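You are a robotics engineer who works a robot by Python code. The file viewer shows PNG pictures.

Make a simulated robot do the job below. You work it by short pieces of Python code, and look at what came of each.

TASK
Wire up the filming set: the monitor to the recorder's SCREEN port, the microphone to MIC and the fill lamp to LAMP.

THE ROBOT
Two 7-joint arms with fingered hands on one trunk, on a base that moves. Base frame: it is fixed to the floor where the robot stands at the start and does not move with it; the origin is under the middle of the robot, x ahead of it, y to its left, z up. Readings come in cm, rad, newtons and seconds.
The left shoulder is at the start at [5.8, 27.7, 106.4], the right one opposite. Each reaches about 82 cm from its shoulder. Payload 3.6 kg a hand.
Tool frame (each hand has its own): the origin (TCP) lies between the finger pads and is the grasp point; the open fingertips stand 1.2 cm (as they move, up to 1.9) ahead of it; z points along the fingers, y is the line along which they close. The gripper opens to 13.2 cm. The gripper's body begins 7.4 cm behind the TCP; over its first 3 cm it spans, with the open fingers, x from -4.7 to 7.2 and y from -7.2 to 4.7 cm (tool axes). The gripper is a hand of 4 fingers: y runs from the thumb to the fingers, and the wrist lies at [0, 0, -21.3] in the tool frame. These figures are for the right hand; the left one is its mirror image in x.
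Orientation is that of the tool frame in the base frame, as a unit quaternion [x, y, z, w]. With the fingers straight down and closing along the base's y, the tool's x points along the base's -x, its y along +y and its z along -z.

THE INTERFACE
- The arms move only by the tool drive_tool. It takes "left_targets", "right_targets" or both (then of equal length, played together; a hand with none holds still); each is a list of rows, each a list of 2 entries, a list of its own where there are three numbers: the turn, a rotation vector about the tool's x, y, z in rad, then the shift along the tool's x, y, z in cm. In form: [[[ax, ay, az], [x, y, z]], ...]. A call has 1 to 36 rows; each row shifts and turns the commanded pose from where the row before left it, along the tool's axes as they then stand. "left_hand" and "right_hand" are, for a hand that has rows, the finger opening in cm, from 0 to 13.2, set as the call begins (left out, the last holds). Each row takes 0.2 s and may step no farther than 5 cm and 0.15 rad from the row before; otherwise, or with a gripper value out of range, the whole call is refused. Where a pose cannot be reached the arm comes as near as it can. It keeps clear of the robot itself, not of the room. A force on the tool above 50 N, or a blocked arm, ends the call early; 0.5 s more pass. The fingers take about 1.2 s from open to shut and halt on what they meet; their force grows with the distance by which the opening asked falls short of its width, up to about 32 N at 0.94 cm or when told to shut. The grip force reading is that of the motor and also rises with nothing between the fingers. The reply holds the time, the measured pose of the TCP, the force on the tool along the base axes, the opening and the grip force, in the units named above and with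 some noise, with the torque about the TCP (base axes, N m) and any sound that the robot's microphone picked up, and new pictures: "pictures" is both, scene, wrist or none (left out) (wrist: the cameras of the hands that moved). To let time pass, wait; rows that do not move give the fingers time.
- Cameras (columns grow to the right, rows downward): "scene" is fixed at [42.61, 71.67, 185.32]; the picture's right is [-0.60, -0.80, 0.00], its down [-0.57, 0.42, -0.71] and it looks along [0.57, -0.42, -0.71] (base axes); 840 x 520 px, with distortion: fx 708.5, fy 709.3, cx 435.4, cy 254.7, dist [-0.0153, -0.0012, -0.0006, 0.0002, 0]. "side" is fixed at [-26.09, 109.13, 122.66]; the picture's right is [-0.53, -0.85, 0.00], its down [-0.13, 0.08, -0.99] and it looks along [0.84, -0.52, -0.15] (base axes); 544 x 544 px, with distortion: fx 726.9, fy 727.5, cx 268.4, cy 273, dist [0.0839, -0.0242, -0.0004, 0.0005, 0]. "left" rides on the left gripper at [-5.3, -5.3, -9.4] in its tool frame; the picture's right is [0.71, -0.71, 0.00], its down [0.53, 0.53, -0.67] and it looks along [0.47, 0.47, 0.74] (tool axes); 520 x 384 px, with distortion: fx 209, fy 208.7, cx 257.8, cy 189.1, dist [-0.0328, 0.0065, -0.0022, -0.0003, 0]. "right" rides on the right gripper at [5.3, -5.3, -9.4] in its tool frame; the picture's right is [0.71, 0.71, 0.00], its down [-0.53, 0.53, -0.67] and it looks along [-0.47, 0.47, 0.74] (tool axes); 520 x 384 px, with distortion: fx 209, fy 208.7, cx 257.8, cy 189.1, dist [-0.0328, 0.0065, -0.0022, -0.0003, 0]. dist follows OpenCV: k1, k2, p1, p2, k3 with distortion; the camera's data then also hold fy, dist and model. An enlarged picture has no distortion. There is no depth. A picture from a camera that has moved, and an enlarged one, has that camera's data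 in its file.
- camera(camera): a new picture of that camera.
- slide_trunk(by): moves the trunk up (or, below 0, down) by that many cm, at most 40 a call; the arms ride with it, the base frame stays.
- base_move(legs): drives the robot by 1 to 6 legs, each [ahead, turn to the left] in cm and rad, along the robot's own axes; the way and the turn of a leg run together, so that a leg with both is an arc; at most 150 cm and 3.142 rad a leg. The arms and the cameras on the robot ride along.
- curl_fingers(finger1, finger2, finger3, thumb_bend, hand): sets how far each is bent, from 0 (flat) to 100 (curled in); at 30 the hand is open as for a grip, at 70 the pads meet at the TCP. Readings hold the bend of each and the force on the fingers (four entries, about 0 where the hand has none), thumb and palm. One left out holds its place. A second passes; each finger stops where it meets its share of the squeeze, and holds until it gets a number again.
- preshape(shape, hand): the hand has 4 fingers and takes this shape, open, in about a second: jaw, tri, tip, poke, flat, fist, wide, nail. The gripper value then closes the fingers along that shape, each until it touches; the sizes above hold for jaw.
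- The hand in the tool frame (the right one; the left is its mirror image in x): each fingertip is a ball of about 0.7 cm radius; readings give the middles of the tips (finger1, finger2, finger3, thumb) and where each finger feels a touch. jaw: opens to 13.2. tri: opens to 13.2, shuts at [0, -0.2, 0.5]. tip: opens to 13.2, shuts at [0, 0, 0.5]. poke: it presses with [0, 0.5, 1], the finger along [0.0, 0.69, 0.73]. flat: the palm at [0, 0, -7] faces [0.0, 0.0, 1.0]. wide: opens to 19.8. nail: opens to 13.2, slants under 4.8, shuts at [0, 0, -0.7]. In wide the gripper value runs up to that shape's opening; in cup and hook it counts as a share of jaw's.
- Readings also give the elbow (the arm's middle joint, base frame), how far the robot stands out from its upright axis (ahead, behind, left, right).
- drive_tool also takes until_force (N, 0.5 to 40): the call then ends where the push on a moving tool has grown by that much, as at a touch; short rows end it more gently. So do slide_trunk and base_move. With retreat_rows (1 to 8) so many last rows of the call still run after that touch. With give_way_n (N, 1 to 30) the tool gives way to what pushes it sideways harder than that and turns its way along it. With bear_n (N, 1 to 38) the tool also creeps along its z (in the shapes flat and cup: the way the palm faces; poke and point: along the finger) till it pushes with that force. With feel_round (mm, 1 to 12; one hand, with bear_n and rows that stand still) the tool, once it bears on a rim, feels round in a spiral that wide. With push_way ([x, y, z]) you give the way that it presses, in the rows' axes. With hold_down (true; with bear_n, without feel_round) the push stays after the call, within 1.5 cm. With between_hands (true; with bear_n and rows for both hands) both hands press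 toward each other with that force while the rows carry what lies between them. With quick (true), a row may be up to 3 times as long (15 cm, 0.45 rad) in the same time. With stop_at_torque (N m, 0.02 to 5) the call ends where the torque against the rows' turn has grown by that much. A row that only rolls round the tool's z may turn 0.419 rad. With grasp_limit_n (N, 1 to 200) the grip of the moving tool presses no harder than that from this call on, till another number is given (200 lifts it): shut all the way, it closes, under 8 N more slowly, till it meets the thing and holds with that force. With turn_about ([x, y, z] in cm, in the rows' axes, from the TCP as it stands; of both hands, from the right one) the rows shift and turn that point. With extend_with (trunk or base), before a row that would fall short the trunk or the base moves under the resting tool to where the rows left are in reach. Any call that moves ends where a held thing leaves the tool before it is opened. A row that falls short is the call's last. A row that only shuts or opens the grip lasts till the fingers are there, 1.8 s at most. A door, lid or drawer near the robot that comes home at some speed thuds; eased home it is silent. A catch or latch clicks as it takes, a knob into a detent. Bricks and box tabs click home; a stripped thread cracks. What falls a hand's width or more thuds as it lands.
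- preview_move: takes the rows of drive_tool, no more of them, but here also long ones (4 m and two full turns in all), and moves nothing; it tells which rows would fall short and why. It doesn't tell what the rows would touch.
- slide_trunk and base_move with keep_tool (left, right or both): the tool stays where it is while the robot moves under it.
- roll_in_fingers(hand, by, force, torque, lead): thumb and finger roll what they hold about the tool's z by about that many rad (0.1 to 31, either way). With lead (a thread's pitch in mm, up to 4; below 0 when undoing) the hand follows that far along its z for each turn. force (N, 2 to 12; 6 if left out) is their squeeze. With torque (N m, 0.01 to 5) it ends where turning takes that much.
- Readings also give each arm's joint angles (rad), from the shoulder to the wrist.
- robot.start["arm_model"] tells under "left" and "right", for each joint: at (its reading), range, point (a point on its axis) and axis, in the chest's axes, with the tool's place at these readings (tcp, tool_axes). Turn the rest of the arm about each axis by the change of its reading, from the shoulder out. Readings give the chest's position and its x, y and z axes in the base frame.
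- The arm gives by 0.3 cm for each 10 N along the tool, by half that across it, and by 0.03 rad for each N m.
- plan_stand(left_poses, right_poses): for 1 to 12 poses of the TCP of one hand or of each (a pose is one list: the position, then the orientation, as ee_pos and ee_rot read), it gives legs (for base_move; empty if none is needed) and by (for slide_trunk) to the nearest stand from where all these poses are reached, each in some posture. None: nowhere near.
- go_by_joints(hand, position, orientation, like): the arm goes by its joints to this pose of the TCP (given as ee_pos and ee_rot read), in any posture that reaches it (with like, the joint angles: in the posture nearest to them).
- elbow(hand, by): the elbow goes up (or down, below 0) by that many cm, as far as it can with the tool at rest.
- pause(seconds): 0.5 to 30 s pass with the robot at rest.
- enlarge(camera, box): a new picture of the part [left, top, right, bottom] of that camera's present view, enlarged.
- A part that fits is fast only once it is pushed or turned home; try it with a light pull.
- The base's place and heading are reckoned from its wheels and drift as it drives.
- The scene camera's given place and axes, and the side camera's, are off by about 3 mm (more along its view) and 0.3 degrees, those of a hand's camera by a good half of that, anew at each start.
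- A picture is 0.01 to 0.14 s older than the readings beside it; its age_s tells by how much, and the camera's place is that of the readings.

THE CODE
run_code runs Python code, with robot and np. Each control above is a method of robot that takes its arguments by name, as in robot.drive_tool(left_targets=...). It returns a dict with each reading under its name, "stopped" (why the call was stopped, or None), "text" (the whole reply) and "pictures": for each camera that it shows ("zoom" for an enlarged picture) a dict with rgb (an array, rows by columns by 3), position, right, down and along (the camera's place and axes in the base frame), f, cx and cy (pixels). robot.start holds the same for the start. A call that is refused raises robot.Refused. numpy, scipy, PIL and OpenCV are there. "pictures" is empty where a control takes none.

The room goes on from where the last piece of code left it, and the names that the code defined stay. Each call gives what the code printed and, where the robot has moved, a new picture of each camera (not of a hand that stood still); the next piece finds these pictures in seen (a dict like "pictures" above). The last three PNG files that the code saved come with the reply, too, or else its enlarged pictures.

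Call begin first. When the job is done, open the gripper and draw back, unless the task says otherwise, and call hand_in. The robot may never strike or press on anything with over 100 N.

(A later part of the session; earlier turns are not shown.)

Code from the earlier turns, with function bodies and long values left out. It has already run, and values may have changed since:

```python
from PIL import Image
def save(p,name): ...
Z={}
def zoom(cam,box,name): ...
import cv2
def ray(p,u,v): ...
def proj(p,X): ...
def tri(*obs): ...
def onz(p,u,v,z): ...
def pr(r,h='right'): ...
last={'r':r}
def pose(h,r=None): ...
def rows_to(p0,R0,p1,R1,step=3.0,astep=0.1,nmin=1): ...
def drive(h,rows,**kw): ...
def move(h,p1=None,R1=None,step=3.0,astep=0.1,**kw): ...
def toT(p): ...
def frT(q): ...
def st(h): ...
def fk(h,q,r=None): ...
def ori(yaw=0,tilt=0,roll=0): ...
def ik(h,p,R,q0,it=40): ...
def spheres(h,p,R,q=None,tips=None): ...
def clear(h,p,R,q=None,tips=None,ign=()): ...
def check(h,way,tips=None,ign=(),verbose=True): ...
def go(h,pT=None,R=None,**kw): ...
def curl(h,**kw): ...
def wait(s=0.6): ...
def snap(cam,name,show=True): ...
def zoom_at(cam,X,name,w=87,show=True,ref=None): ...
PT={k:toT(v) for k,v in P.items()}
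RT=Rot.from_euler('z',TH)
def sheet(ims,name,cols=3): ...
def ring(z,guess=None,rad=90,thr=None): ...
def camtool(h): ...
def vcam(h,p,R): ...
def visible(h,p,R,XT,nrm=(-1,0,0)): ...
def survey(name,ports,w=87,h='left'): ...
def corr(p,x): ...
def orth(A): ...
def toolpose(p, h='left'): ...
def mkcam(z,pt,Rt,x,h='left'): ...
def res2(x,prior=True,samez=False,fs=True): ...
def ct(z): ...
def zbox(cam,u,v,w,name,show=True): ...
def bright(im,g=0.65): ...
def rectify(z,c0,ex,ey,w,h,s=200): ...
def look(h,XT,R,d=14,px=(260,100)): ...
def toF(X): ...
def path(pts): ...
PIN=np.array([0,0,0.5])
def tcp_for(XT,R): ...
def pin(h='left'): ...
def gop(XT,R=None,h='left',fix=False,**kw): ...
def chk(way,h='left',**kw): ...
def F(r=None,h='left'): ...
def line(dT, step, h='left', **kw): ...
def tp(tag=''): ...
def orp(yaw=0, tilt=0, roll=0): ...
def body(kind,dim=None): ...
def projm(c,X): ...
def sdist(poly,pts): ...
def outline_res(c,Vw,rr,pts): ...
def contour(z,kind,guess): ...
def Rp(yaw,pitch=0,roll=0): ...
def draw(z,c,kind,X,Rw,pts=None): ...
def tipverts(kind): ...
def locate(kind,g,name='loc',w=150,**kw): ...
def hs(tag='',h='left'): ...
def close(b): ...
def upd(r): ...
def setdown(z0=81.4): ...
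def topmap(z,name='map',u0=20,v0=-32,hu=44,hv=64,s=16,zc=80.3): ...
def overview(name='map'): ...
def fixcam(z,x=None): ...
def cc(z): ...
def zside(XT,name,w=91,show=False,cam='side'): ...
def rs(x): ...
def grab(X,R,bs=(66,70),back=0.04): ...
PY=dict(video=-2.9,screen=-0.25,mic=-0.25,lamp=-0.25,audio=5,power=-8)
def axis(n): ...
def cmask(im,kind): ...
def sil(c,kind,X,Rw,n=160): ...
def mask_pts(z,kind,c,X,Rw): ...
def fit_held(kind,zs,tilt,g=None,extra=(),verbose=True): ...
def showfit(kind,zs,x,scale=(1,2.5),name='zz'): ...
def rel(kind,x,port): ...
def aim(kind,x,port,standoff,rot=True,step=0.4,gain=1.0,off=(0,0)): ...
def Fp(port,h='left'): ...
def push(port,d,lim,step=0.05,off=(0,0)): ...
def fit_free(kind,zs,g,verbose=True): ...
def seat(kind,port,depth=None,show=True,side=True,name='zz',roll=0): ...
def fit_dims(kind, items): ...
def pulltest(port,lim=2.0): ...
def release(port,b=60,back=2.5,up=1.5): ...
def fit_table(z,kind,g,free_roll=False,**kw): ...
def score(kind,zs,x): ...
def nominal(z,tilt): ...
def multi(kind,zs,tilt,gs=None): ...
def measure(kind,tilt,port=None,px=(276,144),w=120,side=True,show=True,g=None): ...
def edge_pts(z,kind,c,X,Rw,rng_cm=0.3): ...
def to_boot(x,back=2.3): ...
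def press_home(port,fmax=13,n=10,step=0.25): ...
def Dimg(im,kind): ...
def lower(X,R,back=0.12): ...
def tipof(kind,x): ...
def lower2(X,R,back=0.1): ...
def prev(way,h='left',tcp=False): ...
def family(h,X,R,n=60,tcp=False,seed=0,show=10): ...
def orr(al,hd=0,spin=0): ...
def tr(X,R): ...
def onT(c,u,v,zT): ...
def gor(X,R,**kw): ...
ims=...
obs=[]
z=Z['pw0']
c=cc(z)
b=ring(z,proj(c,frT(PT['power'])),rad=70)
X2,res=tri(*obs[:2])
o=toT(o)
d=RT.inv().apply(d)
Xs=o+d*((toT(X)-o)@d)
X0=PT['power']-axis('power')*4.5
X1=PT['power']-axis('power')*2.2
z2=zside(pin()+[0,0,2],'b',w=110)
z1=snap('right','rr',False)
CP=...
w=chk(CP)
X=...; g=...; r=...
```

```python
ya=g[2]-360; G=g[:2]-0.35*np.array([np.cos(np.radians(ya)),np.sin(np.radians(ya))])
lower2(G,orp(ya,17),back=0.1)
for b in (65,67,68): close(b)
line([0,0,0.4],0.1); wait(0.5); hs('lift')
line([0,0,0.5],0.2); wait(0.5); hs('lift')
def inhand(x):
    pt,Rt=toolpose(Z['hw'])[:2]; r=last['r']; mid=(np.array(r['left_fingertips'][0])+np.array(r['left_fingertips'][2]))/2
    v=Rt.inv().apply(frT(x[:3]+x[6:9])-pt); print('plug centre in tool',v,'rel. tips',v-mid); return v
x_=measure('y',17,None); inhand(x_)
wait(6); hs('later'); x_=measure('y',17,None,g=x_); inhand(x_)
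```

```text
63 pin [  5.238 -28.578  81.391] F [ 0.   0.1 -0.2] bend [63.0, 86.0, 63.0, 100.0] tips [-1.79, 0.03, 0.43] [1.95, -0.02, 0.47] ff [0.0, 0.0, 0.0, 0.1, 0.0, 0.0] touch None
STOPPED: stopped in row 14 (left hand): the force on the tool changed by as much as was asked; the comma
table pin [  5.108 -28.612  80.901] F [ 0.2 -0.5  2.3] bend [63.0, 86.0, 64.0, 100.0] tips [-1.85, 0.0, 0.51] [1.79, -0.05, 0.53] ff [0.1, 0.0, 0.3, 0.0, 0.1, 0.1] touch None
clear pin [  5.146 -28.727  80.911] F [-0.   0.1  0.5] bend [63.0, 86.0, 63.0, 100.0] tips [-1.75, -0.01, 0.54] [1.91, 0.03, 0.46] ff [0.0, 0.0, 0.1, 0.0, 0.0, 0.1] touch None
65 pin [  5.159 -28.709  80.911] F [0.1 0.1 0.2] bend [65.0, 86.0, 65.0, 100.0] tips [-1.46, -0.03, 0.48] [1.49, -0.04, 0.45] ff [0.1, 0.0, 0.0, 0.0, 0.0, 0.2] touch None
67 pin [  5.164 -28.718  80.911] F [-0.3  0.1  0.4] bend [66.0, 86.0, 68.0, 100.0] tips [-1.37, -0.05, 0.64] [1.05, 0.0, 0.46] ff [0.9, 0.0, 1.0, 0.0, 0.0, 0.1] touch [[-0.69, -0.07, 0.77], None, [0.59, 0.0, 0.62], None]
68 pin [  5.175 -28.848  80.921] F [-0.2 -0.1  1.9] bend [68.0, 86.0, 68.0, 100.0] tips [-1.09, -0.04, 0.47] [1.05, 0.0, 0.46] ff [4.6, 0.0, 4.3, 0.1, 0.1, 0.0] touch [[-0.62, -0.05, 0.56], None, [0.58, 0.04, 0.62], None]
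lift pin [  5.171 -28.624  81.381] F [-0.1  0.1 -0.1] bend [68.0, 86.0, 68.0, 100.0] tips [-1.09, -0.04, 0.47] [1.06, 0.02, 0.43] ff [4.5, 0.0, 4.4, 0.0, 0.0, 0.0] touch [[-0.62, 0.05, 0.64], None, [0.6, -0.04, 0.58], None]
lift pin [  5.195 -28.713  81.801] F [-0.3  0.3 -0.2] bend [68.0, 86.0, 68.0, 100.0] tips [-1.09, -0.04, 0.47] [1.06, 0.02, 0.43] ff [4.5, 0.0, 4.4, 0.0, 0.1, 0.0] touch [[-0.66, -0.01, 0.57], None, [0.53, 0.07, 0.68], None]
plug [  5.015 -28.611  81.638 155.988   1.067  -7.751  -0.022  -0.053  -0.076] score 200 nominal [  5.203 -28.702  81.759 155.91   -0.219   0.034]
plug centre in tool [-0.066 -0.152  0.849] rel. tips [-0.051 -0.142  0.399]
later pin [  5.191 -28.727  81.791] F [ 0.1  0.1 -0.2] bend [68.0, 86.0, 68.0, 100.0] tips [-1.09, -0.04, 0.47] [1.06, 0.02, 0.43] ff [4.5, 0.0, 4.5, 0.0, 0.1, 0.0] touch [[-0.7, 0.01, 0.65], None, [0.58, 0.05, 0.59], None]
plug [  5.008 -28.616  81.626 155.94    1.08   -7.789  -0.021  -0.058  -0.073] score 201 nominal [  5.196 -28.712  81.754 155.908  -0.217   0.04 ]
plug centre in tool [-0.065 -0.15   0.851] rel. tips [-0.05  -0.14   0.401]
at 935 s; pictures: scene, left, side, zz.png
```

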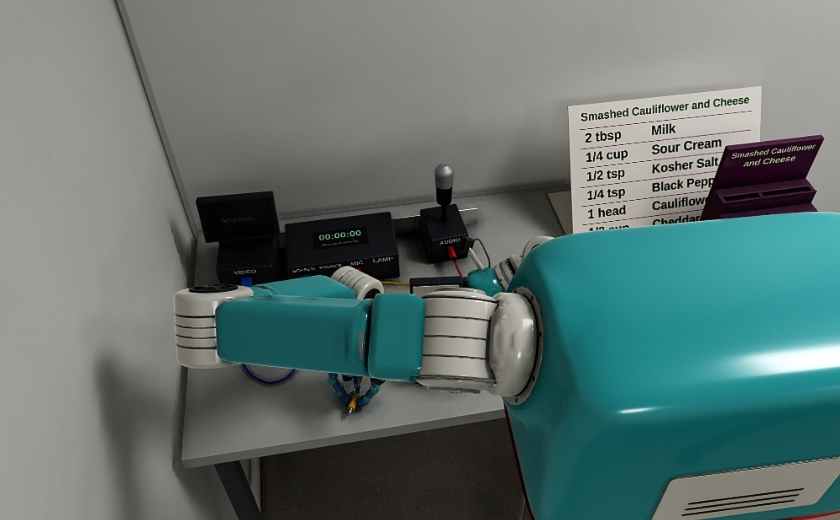

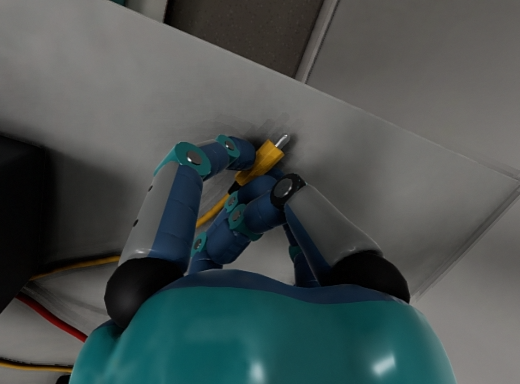

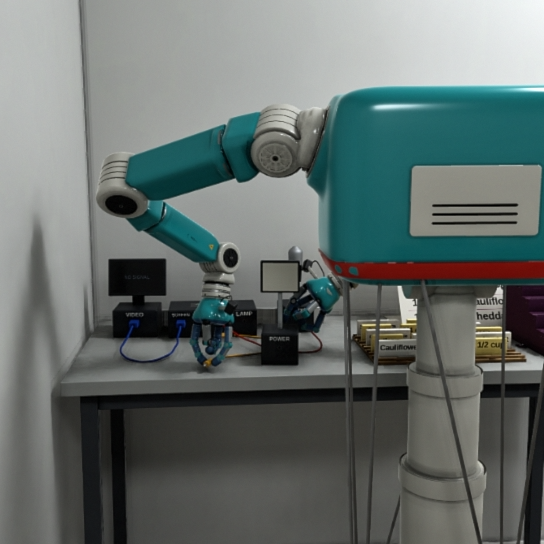

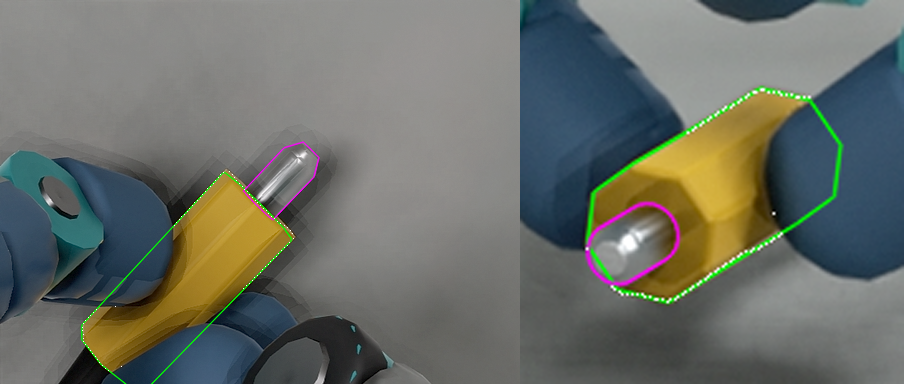

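```python
def carry(way,step=0.7,astep=0.08):
    for X,R in way:
        r=gop(X,R,step=step,astep=astep,until_force=4.0); hs('c')
        ff=r['left_finger forces']
        if r['stopped'] or min(ff[0],ff[2])<2.5: return False
    return True
way=[([5.2,-28.8,84],orp(-200,17)),([4.6,-29.5,84.5],orp(-140,16,0)),([3.8,-31.5,84.5],orp(-80,16,-4))]
w=chk(way)
if w>1: print(carry(way))
wait(0.5); x_=measure('y',16,None); inhand(x_)
```

```text
[  5.337 -28.85   84.478] clear (3.1, 'wrist', 'lamph') ikerr 0.0 elbow [ -5.991 -13.185 119.9  ] q [ 0.632  1.314 -1.235  1.939 -1.83   1.319 -2.64 ]
[  4.706 -29.411  84.981] clear (3.1, 'cam', 'lamph') ikerr 0.0 elbow [ -9.872 -11.232 121.791] q [ 0.471  1.438 -1.105  1.942 -1.621  1.059 -1.848]
[  3.809 -31.358  84.979] clear (2.1, 'cam', 'lamph') ikerr 0.0 elbow [-12.826 -10.213 123.281] q [ 0.319  1.524 -1.057  2.082 -1.738  0.765 -0.741]
c pin [  5.028 -28.694  84.142] F [ 1.2 -1.2  0.3] bend [68.0, 86.0, 68.0, 100.0] tips [-1.09, -0.04, 0.47] [1.06, 0.02, 0.43] ff [4.5, 0.0, 4.5, 0.0, 0.1, 0.1] touch [[-0.65, 0.08, 0.57], None, [0.63, 0.08, 0.62], None]
c pin [  4.625 -29.533  84.439] F [ 0.1  0.4 -0.1] bend [68.0, 86.0, 69.0, 100.0] tips [-1.09, -0.04, 0.47] [1.06, 0.02, 0.43] ff [4.3, 0.1, 3.8, 0.0, 0.0, 0.0] touch [[-0.68, 0.16, 0.61], None, [0.55, -0.07, 0.67], None]
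STOPPED: stopped in row 13 (left hand): the held thing left the tool; the commanded pose is now the meas
move err 0.43 0.185
c pin [  3.869 -31.13   84.3  ] F [-0.5 -0.1  0.6] bend [68.0, 86.0, 68.0, 100.0] tips [-1.09, -0.04, 0.47] [1.0, 0.09, 0.49] ff [0.1, 0.0, 0.1, 0.1, 0.0, 0.0] touch None
False
plug [  3.993 -31.1    84.246 -90.54    0.037  -3.556   0.      0.      0.   ] score 0 nominal [  3.993 -31.1    84.246 -90.54    0.037  -3.556]
plug centre in tool [-0.045  0.025  0.63 ] rel. tips [0.   0.   0.15]
at 943 s; pictures: scene, left, side, zz.png
```

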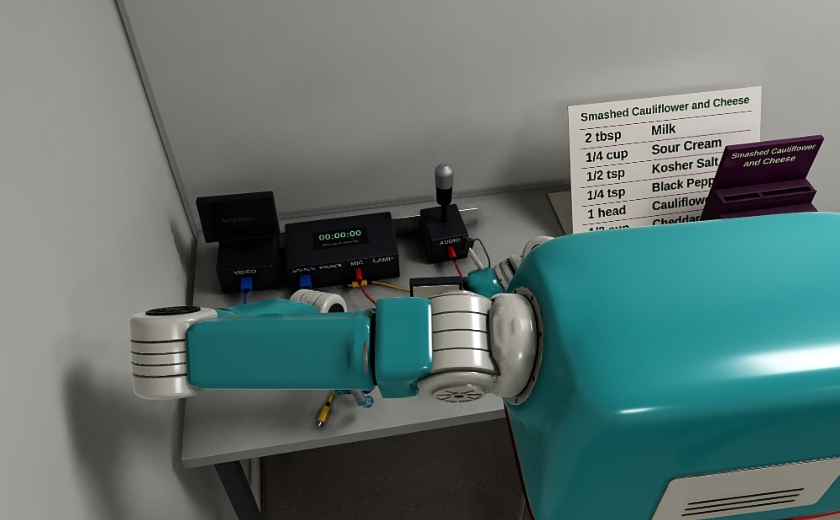

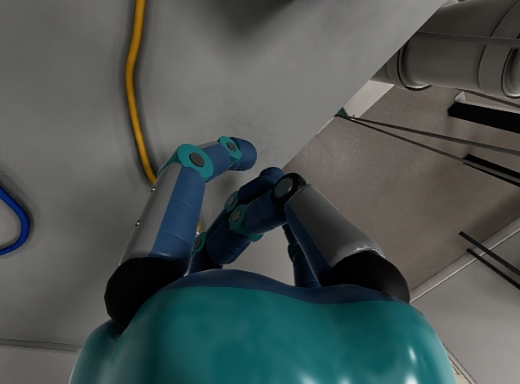

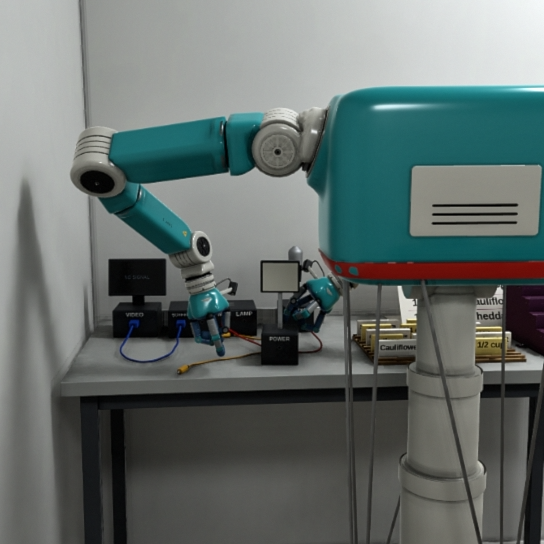

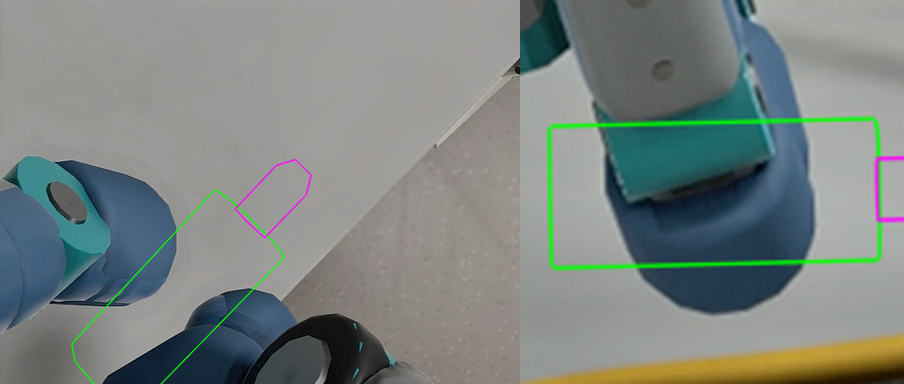

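```python
close(60)
way=[([4.5,-27,86],orp(-140,12)),([4.5,-24,86],orp(-205,10))]
w=chk(way)
if w>1:
    for X,R in way: gop(X,R,step=1.0)
wait(0.6); p=snap('left','v',False); p['cam']='left'
z=zbox('left',250,150,330,'vz',False); im=topmap(z,'map',u0=8,v0=-26,hu=24,hv=32,s=32)
```

```text
60 pin [  3.927 -31.133  84.33 ] F [ 0.1 -0.2  0.1] bend [60.0, 86.0, 60.0, 100.0] tips [-2.28, -0.01, 0.54] [2.31, 0.0, 0.48] ff [0.0, 0.0, 0.1, 0.0, 0.0, 0.0] touch None
[  4.58  -26.933  86.489] clear (2.9, 'cam', 'lamph') ikerr 0.0 elbow [-11.349 -10.523 124.083] q [ 0.435  1.527 -1.073  1.994 -1.654  1.026 -1.845]
[  4.579 -24.037  86.492] clear (3.4, 'elbow', 'wall') ikerr 0.0 elbow [-10.425 -10.779 124.248] q [ 0.511  1.519 -1.154  2.028 -1.853  1.148 -2.815]
at 949 s; pictures: scene, left, side, map.png
```

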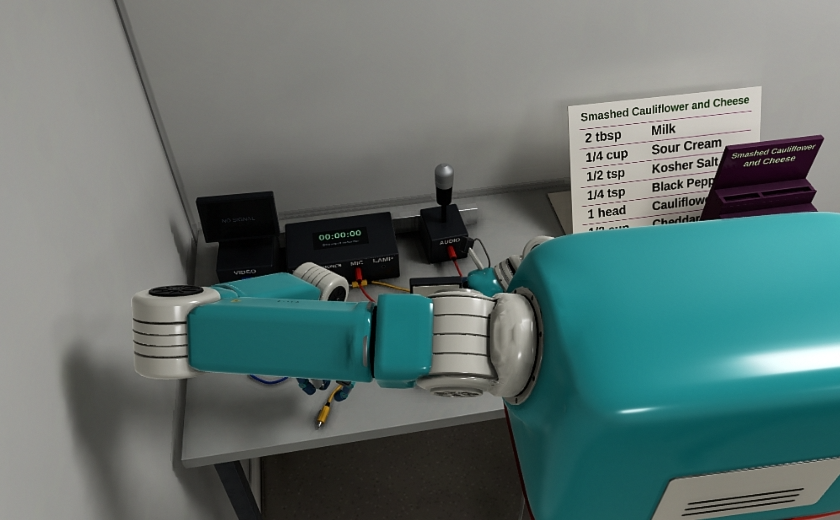

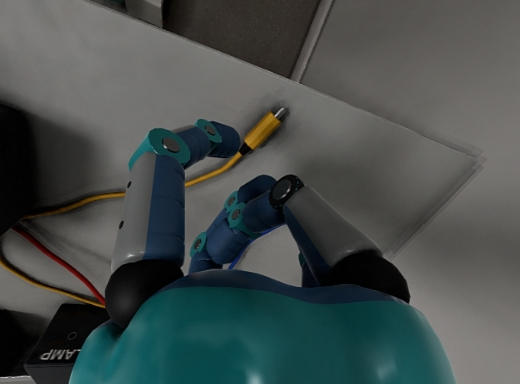

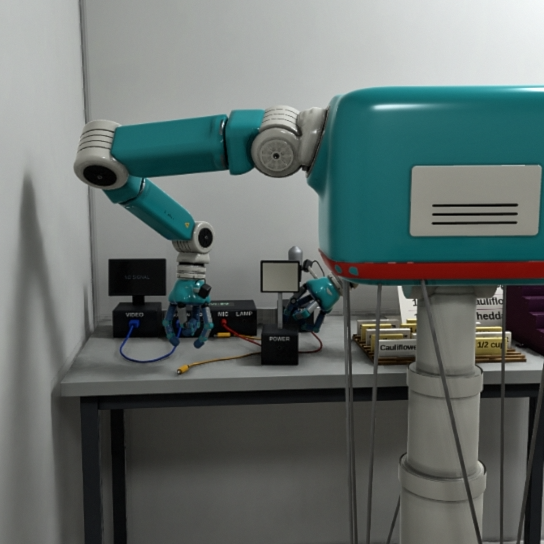

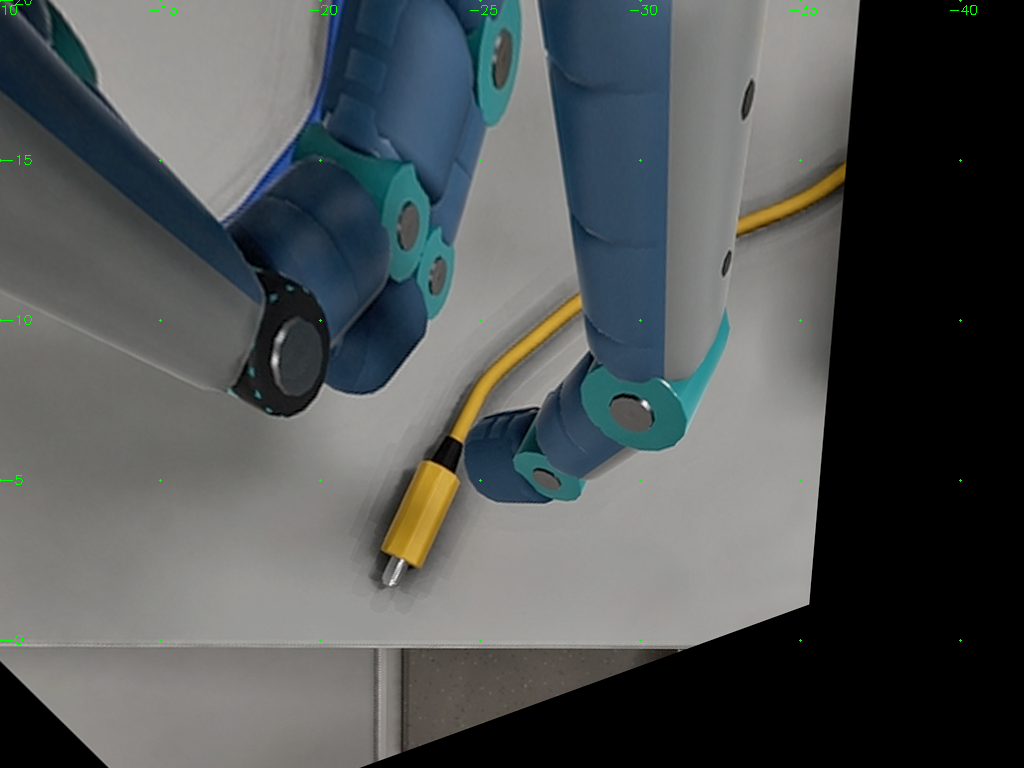

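```python
gop([4.1,-23.3,83.3],orp(-203,17),step=1.0); wait(0.6)
g,im=locate('y',(4.0,-23.2,157),free_roll=True); Image.fromarray(im).save('loc.png')
ya=g[2]-360; G=g[:2]-0.3*np.array([np.cos(np.radians(ya)),np.sin(np.radians(ya))])
lower2(G,orp(ya,17),back=0.08)
for b in (65,67,68): close(b)
line([0,0,0.4],0.1); wait(0.5); hs('lift')
way=[([2.5,-26.5,81.4],orp(-192,17)),([0.5,-29.5,81.4],orp(-178,17))]
if chk(way)>0.1: print(carry(way,step=0.4,astep=0.04))
wait(0.5); x_=measure('y',17,None); inhand(x_)
```

```text
plug [  3.842 -23.268 155.341   1.098] res 0.08
63 pin [  4.073 -23.298  81.343] F [ 0.   0.1 -0. ] bend [63.0, 86.0, 63.0, 100.0] tips [-1.79, 0.05, 0.46] [1.8, 0.04, 0.51] ff [0.1, 0.0, 0.1, 0.0, 0.0, 0.0] touch None
STOPPED: stopped in row 13 (left hand): the force on the tool changed by as much as was asked; the comma
table pin [  4.024 -23.356  80.993] F [0.2 0.3 1.9] bend [63.0, 86.0, 63.0, 100.0] tips [-1.79, 0.05, 0.46] [1.82, -0.1, 0.63] ff [0.1, 0.0, 2.3, 0.0, 0.0, 0.1] touch [None, None, [1.7, 0.39, 1.21], None]
clear pin [  4.003 -23.357  80.982] F [-0.1  0.1  0.3] bend [63.0, 86.0, 63.0, 100.0] tips [-1.79, 0.05, 0.46] [1.8, 0.0, 0.55] ff [0.0, 0.1, 0.1, 0.1, 0.0, 0.0] touch None
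65 pin [  3.999 -23.349  80.982] F [-0.2 -0.1  0.1] bend [65.0, 86.0, 65.0, 100.0] tips [-1.41, -0.02, 0.49] [1.52, -0.02, 0.55] ff [0.1, 0.1, 0.1, 0.0, 0.0, 0.0] touch None
67 pin [  4.083 -23.338  80.892] F [0.2 0.1 0. ] bend [66.0, 86.0, 67.0, 100.0] tips [-1.24, 0.04, 0.59] [1.11, 0.03, 0.49] ff [1.6, 0.0, 1.5, 0.0, 0.0, 0.1] touch [[-0.87, 0.22, 0.92], None, [0.58, -0.03, 0.69], None]
68 pin [  4.071 -23.379  80.942] F [ 0.  -0.5  1.5] bend [68.0, 86.0, 67.0, 100.0] tips [-0.96, 0.0, 0.66] [1.29, -0.04, 0.57] ff [5.7, 0.0, 5.4, 0.1, 0.1, 0.1] touch [[-0.44, -0.02, 0.61], None, [0.84, 0.06, 0.72], None]
lift pin [  3.979 -23.224  81.242] F [ 0.8 -0.4  0.1] bend [68.0, 86.0, 66.0, 100.0] tips [-0.96, 0.0, 0.66] [1.29, -0.04, 0.57] ff [4.7, 0.0, 4.8, 0.0, 0.1, 0.1] touch [[-0.49, -0.08, 0.72], None, [0.69, 0.0, 0.69], None]
[  2.643 -26.53   81.878] clear (0.5, 'tip0', 'table') ikerr 0.0 elbow [ -8.85  -12.153 119.085] q [ 0.474  1.344 -1.162  1.91  -1.855  1.24  -2.593]
[  0.646 -29.495  81.878] clear (0.5, 'tip0', 'table') ikerr 0.0 elbow [ -9.614 -11.997 118.618] q [ 0.426  1.341 -1.138  1.986 -1.849  1.206 -2.307]
c pin [  2.473 -26.586  81.432] F [ 0.1 -0.6 -0.2] bend [68.0, 86.0, 66.0, 100.0] tips [-0.96, 0.0, 0.66] [1.29, -0.04, 0.57] ff [4.5, 0.0, 4.7, 0.0, 0.0, 0.0] touch [[-0.55, -0.04, 0.64], None, [0.75, -0.04, 0.7], None]
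c pin [  0.625 -29.482  81.461] F [ 0.2 -1.  -0.6] bend [68.0, 86.0, 66.0, 100.0] tips [-0.96, 0.0, 0.66] [1.29, -0.04, 0.57] ff [4.2, 0.1, 4.5, 0.0, 0.1, 0.0] touch [[-0.4, -0.04, 0.67], None, [0.74, 0.02, 0.68], None]
True
plug [   0.397  -29.4     80.976 -176.829    0.02     0.209    0.011   -0.005    0.024] score 218 nominal [   0.546  -29.32    81.256 -178.215   -0.352    0.034]
plug centre in tool [ 0.085 -0.081  1.05 ] rel. tips [-0.08  -0.061  0.435]
at 968 s; pictures: scene, left, side, loc.png, zz.png
```

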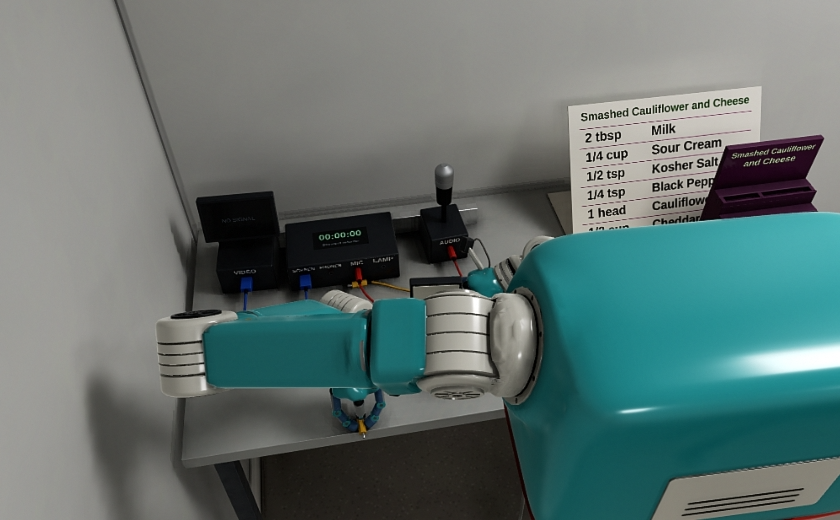

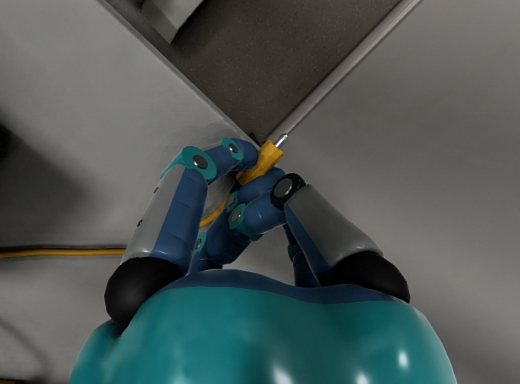

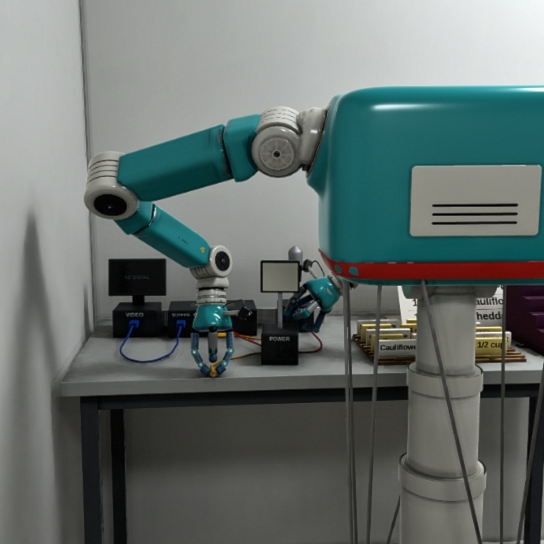

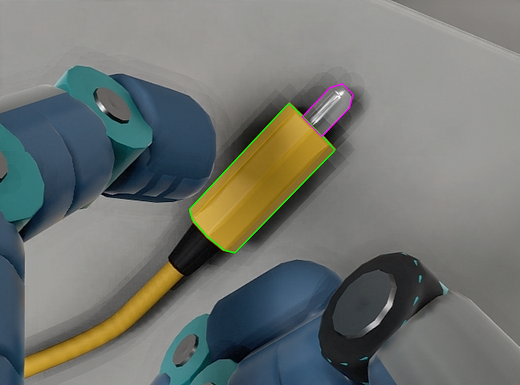

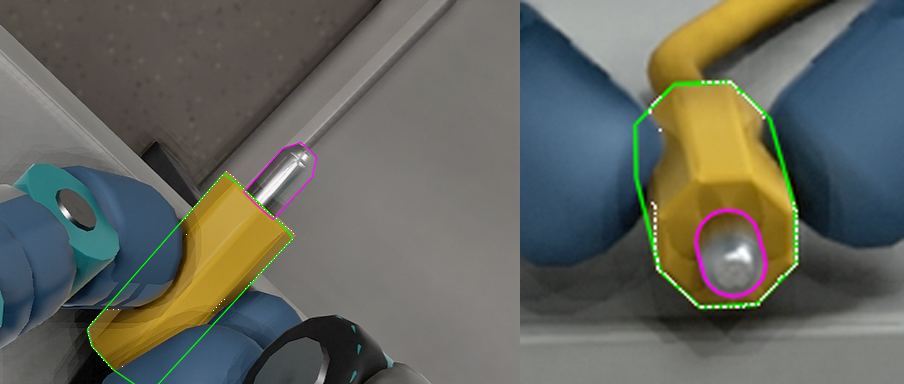

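```python
line([-1.4,0,0],0.2); wait(0.4); hs('out')
line([0,0,-0.38],0.06,until_force=1.5); wait(0.5); hs('down')
close(67); close(66); close(63); wait(0.8)
def freefit(kind,g,name='zz',w=120,side=True):
    zs=[zoom_at('left',frT(g[:3]),'hw',w=w,show=False)]
    if side: zs.append(zside(g[:3],'hs',w=60))
    x=fit_free(kind,zs,np.array(g[:6],float)); x=fit_free(kind,zs,x[:6]); showfit(kind,zs,x,name=name); 
    pt,Rt=toolpose(Z['hw'])[:2]; now=toT(pt+Rt.apply(PIN)); print('pin rel plug',Rp(*x[3:6]).inv().apply(now-x[:3]-x[6:9])); return x
x_=freefit('y',[-1.0,-29.4,80.55,-178,-4,0])
```

```text
Traceback (most recent call last):
  File "code154", line 1, in <module>
    line([-1.4,0,0],0.2); wait(0.4); hs('out')
                          ~~~~^^^^^
  File "code14", line 6, in wait
    def wait(s=0.6): return upd(robot.pause(seconds=s))
                                ~~~~~~~~~~~^^^^^^^^^^^
Refused: 0.4 is not a number from 0.5 to 30
at 970 s; pictures: scene, left, side
```

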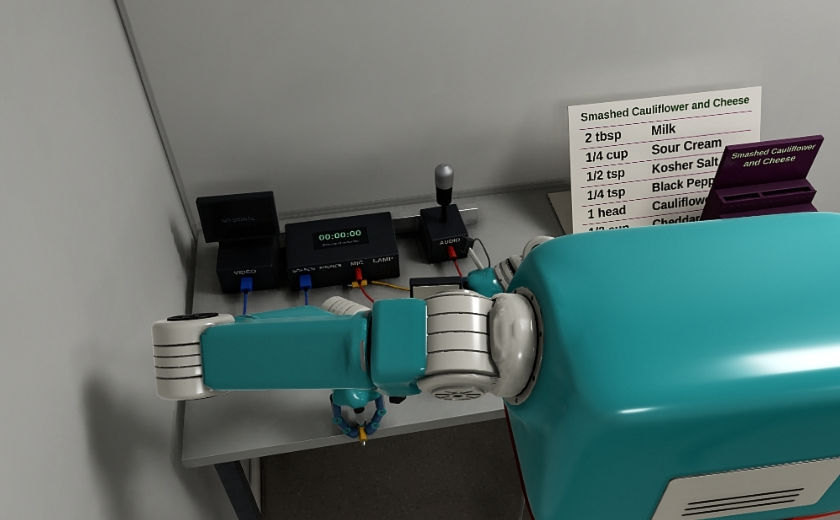

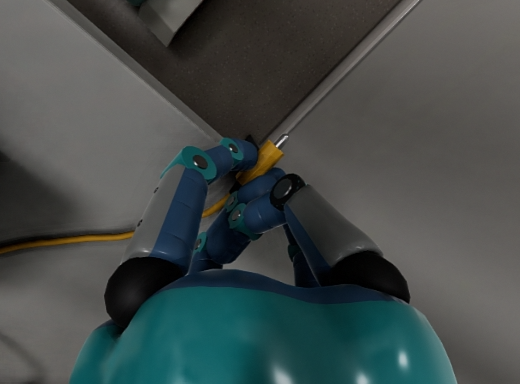

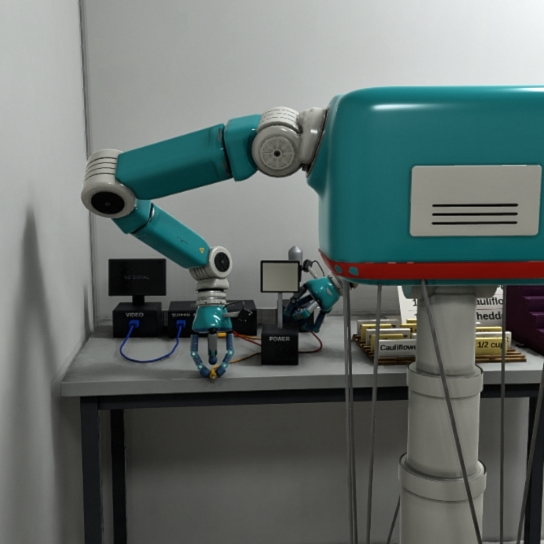

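```python
wait(0.5); hs('out')
line([0,0,-0.38],0.06,until_force=1.5); wait(0.5); hs('down')
close(67); close(66); close(63); wait(0.8)
def freefit(kind,g,name='zz',w=120,side=True):
    zs=[zoom_at('left',frT(g[:3]),'hw',w=w,show=False)]
    if side: zs.append(zside(g[:3],'hs',w=60))
    x=fit_free(kind,zs,np.array(g[:6],float)); x=fit_free(kind,zs,x[:6]); showfit(kind,zs,x,name=name); 
    pt,Rt=toolpose(Z['hw'])[:2]; now=toT(pt+Rt.apply(PIN)); print('pin rel plug',Rp(*x[3:6]).inv().apply(now-x[:3]-x[6:9])); return x
x_=freefit('y',[-1.0,-29.4,80.55,-178,-4,0])
```

```text
out pin [ -0.842 -29.309  81.411] F [ 0.2 -0.1  0.3] bend [68.0, 86.0, 67.0, 100.0] tips [-0.96, 0.0, 0.66] [1.29, -0.04, 0.57] ff [4.2, 0.0, 4.3, 0.0, 0.0, 0.0] touch [[-0.46, 0.14, 0.74], None, [0.65, -0.03, 0.77], None]
down pin [ -0.903 -29.363  81.031] F [ 0.3  0.2 -0.5] bend [68.0, 86.0, 67.0, 100.0] tips [-0.96, 0.0, 0.66] [1.29, -0.04, 0.57] ff [4.1, 0.0, 4.2, 0.0, 0.0, 0.0] touch [[-0.49, 0.08, 0.68], None, [0.71, 0.07, 0.69], None]
67 pin [ -0.912 -29.368  81.041] F [ 0.3 -0.1  0. ] bend [66.0, 86.0, 67.0, 100.0] tips [-1.18, 0.02, 0.61] [1.25, 0.03, 0.44] ff [0.0, 0.1, 0.0, 0.1, 0.0, 0.0] touch None
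66 pin [ -0.903 -29.363  81.041] F [ 0.4 -0.3  0.1] bend [67.0, 86.0, 66.0, 100.0] tips [-1.32, -0.03, 0.51] [1.26, -0.02, 0.5] ff [0.0, 0.0, 0.1, 0.1, 0.1, 0.0] touch None
63 pin [ -0.903 -29.363  81.041] F [-0.1 -0.  -0.1] bend [64.0, 86.0, 63.0, 100.0] tips [-1.8, -0.03, 0.46] [1.76, 0.04, 0.52] ff [0.1, 0.1, 0.0, 0.0, 0.1, 0.0] touch None
plug [  -0.993  -29.452   80.57  -181.168   -3.684   -3.728   -0.016   -0.051   -0.038] [129, 158]
plug [  -0.993  -29.452   80.57  -181.169   -3.684   -3.741   -0.016   -0.051   -0.038] [129, 158]
pin rel plug [-0.28  -0.07   0.547]
at 976 s; pictures: scene, left, side, zz.png
```

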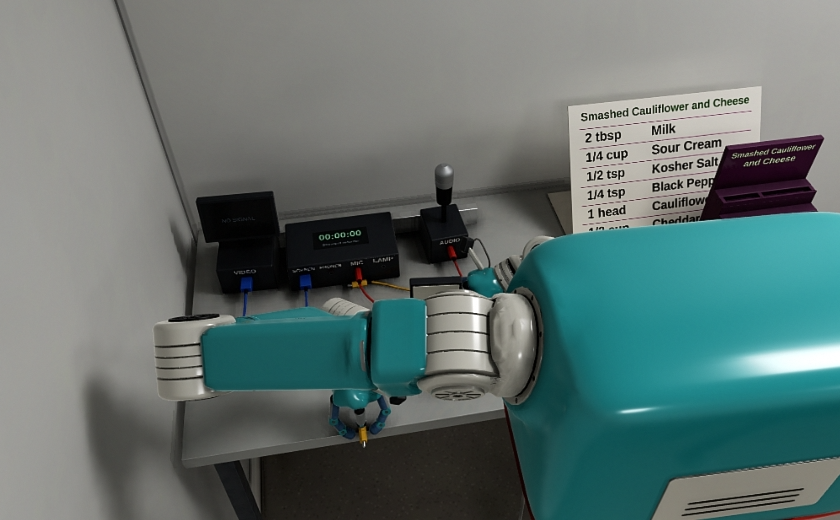

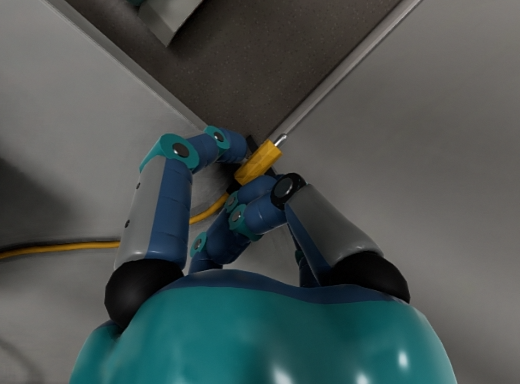

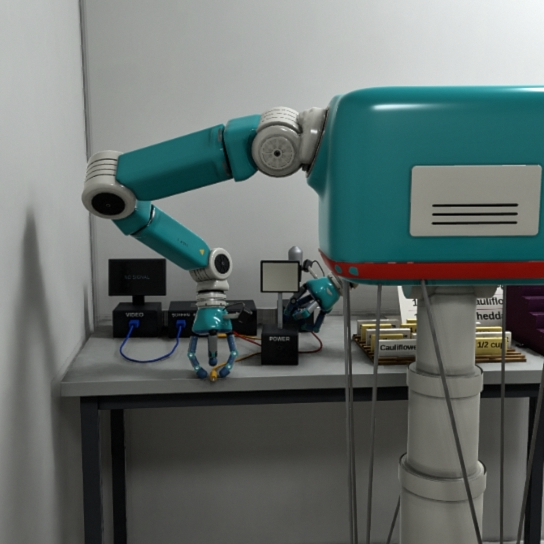

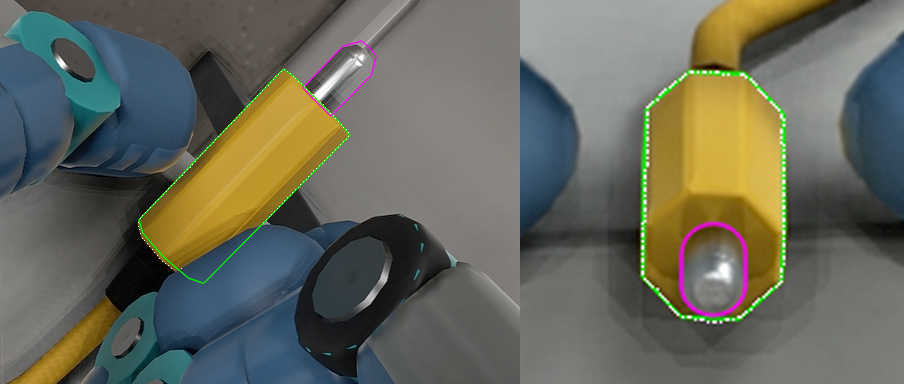

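```python
gop(pin()+[-0.15,0,0],orp(-181,16.5),step=0.2,astep=0.02); wait(0.5)
x_=freefit('y',x_)
xx=x_.copy(); to_boot(xx,0.02); hs('at')
x_=freefit('y',x_)
```

```text
plug [  -0.911  -29.452   80.546 -181.067   -3.759   -3.799   -0.015   -0.073   -0.035] [126, 156]
plug [  -0.909  -29.452   80.545 -181.067   -3.759   -3.799   -0.016   -0.073   -0.035] [126, 156]
pin rel plug [-0.129 -0.111  0.558]
shift [-0.073 -0.072 -0.57 ]
at pin [ -0.95  -29.507  80.481] F [ 0.2 -0.   0.5] bend [64.0, 86.0, 63.0, 100.0] tips [-1.8, -0.03, 0.46] [1.76, 0.04, 0.52] ff [0.1, 0.0, 0.0, 0.0, 0.0, 0.0] touch None
plug [  -0.985  -29.451   80.569 -181.08    -3.864   -3.735   -0.024   -0.052   -0.056] [112, 151]
plug [  -0.987  -29.451   80.569 -181.08    -3.863   -3.735   -0.023   -0.052   -0.056] [112, 151]
pin rel plug [-0.012  0.009 -0.034]
at 979 s; pictures: scene, left, side, zz.png
```

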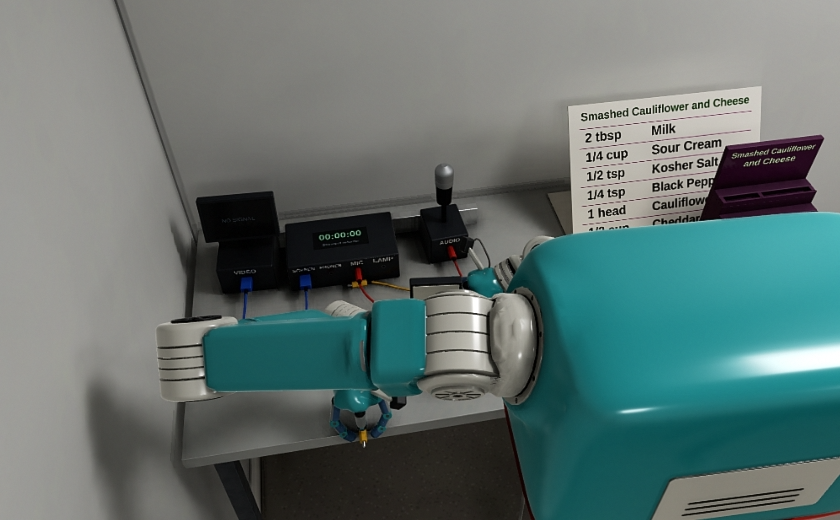

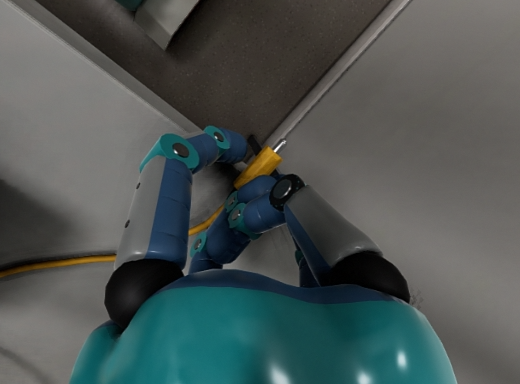

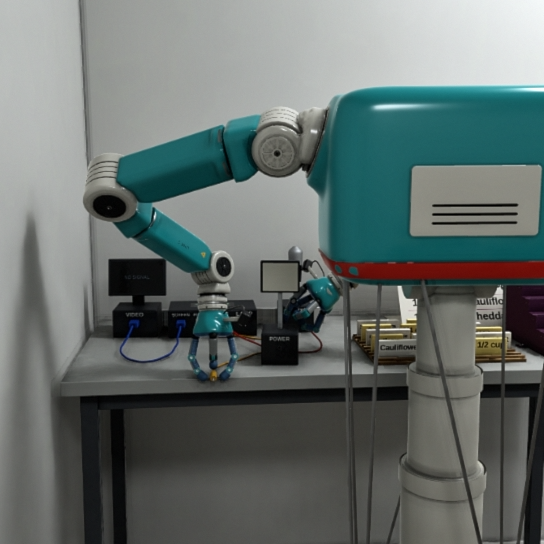

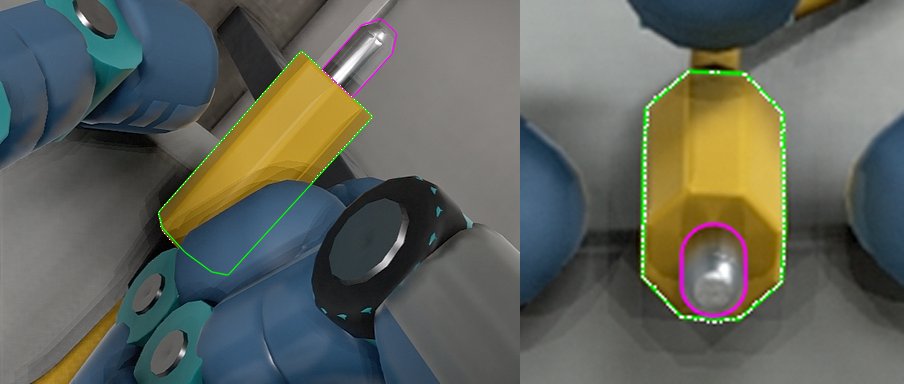

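```python
for b in (66,67,68,71): close(b)
line([0,0,0.6],0.15); wait(0.5); hs('lift')
line([1.5,0,2.5],0.4); wait(0.5); hs('lift')
x_=measure('y',20,None); inhand(x_)
```

```text
66 pin [ -0.941 -29.503  80.481] F [ 0.  -0.1 -0.1] bend [66.0, 86.0, 66.0, 100.0] tips [-1.39, 0.07, 0.48] [1.26, -0.04, 0.46] ff [0.0, 0.0, 0.1, 0.0, 0.0, 0.0] touch None
67 pin [ -0.946 -29.516  80.491] F [0.  0.1 0. ] bend [66.0, 86.0, 67.0, 100.0] tips [-1.24, -0.03, 0.61] [1.25, -0.02, 0.63] ff [1.8, 0.1, 1.8, 0.1, 0.0, 0.1] touch [[-0.61, 0.06, 0.6], None, [0.52, 0.01, 0.62], None]
68 pin [ -0.941 -29.503  80.511] F [0.1 0.2 0.3] bend [66.0, 86.0, 67.0, 100.0] tips [-1.17, 0.05, 0.73] [1.01, 0.03, 0.52] ff [4.9, 0.1, 5.3, 0.0, 0.0, 0.0] touch [[-0.68, -0.04, 0.73], None, [0.63, -0.03, 0.64], None]
71 pin [ -0.942 -29.48   80.501] F [-0.2  0.4  0.6] bend [65.0, 86.0, 69.0, 100.0] tips [-1.25, -0.03, 0.71] [0.82, -0.04, 0.66] ff [7.0, 0.1, 7.7, 0.0, 0.0, 0.1] touch [[-0.98, 0.04, 0.69], None, [0.35, 0.03, 0.62], None]
lift pin [ -1.022 -29.522  81.031] F [0.1 0.1 0. ] bend [65.0, 86.0, 69.0, 100.0] tips [-1.25, -0.03, 0.71] [0.82, -0.04, 0.66] ff [7.3, 0.1, 7.2, 0.0, 0.0, 0.0] touch [[-0.91, 0.02, 0.68], None, [0.42, 0.02, 0.57], None]
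lift pin [  0.422 -29.502  83.571] F [ 0.  -0.1 -0.2] bend [65.0, 86.0, 69.0, 100.0] tips [-1.25, -0.03, 0.71] [0.82, -0.04, 0.66] ff [7.2, 0.0, 7.3, 0.0, 0.1, 0.0] touch [[-0.88, -0.03, 0.61], None, [0.44, -0.04, 0.58], None]
plug [  0.346 -29.835  83.462 177.193  -8.97  -11.249   0.005  -0.045   0.042] score 227 nominal [  0.322 -29.736  83.225 179.24   -3.207   0.127]
plug centre in tool [-0.359 -0.085  0.558] rel. tips [-0.144 -0.05  -0.127]
at 987 s; pictures: scene, left, side, zz.png
```

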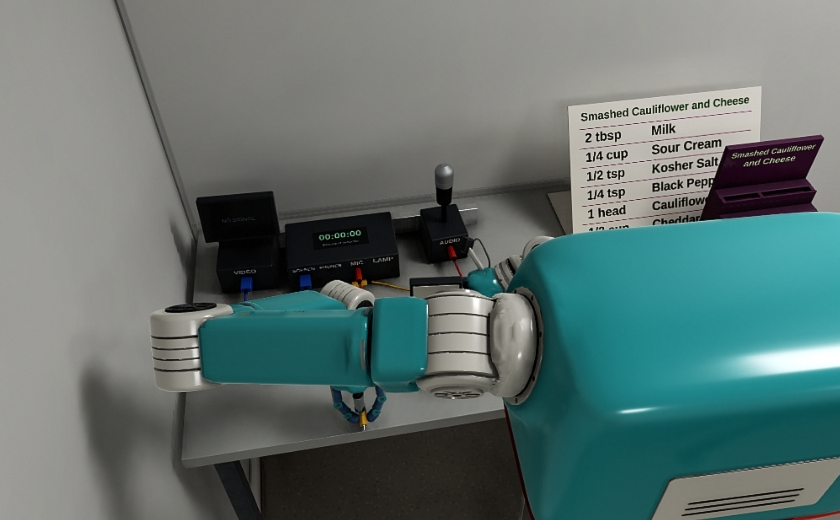

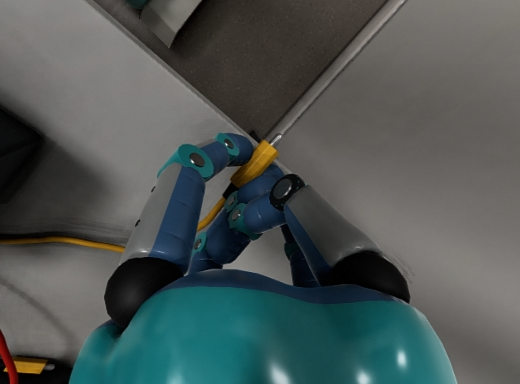

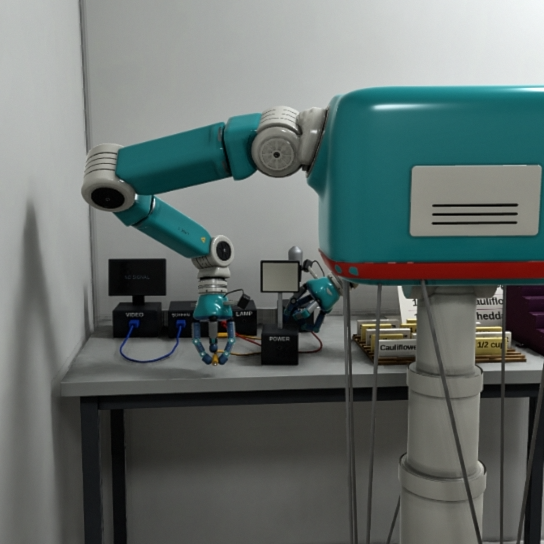

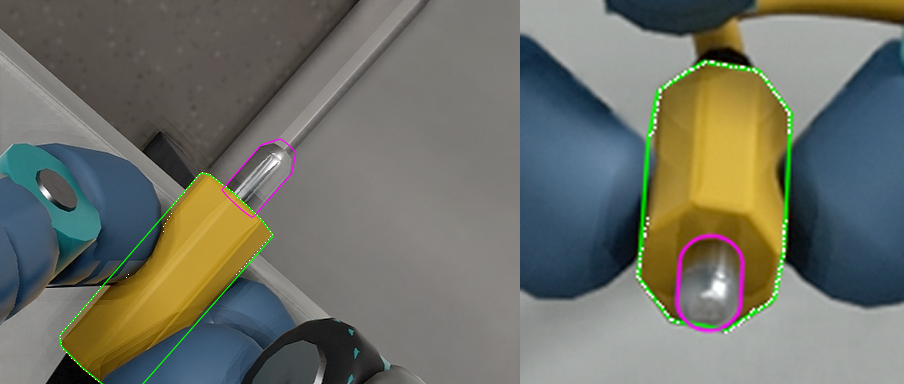

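```python
way=[([1.8,-30.8,84.3],orp(-140,18,0)),([2.3,-33.5,84.3],orp(-90,18,-4))]
w=chk(way)
if w>1: ok=carry(way,step=0.5,astep=0.05)
wait(0.5); x_=measure('y',22,None); inhand(x_)
```

```text
[  1.918 -30.701  84.776] clear (2.8, 'tip0', 'table') ikerr 0.0 elbow [-11.415 -10.885 121.083] q [ 0.359  1.438 -1.022  2.012 -1.654  1.071 -1.811]
[  2.333 -33.345  84.774] clear (1.5, 'cam', 'lamph') ikerr 0.0 elbow [-13.423 -10.317 121.491] q [ 0.239  1.472 -0.962  2.106 -1.744  0.839 -0.897]
c pin [  1.947 -30.81   84.244] F [ 0.5 -0.6  0.2] bend [65.0, 86.0, 69.0, 100.0] tips [-1.38, 0.01, 0.69] [0.82, -0.04, 0.66] ff [7.4, 0.1, 7.2, 0.1, 0.0, 0.0] touch [[-0.86, 0.09, 0.69], None, [0.31, 0.05, 0.56], None]
c pin [  2.288 -33.465  84.385] F [-0.4 -0.8 -0.3] bend [64.0, 86.0, 70.0, 100.0] tips [-1.42, 0.03, 0.85] [0.69, 0.0, 0.44] ff [7.3, 0.0, 7.4, 0.1, 0.0, 0.0] touch [[-0.98, 0.04, 0.7], None, [0.32, -0.06, 0.59], None]
plug [  2.712 -33.518  84.202 -98.285  -0.908 -15.19    0.018  -0.117   0.08 ] score 212 nominal [  2.665 -33.602  84.068 -90.567  -4.149  -4.211]
plug centre in tool [-0.414 -0.083  0.597] rel. tips [-0.049 -0.098 -0.048]
at 996 s; pictures: scene, left, side, zz.png
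```

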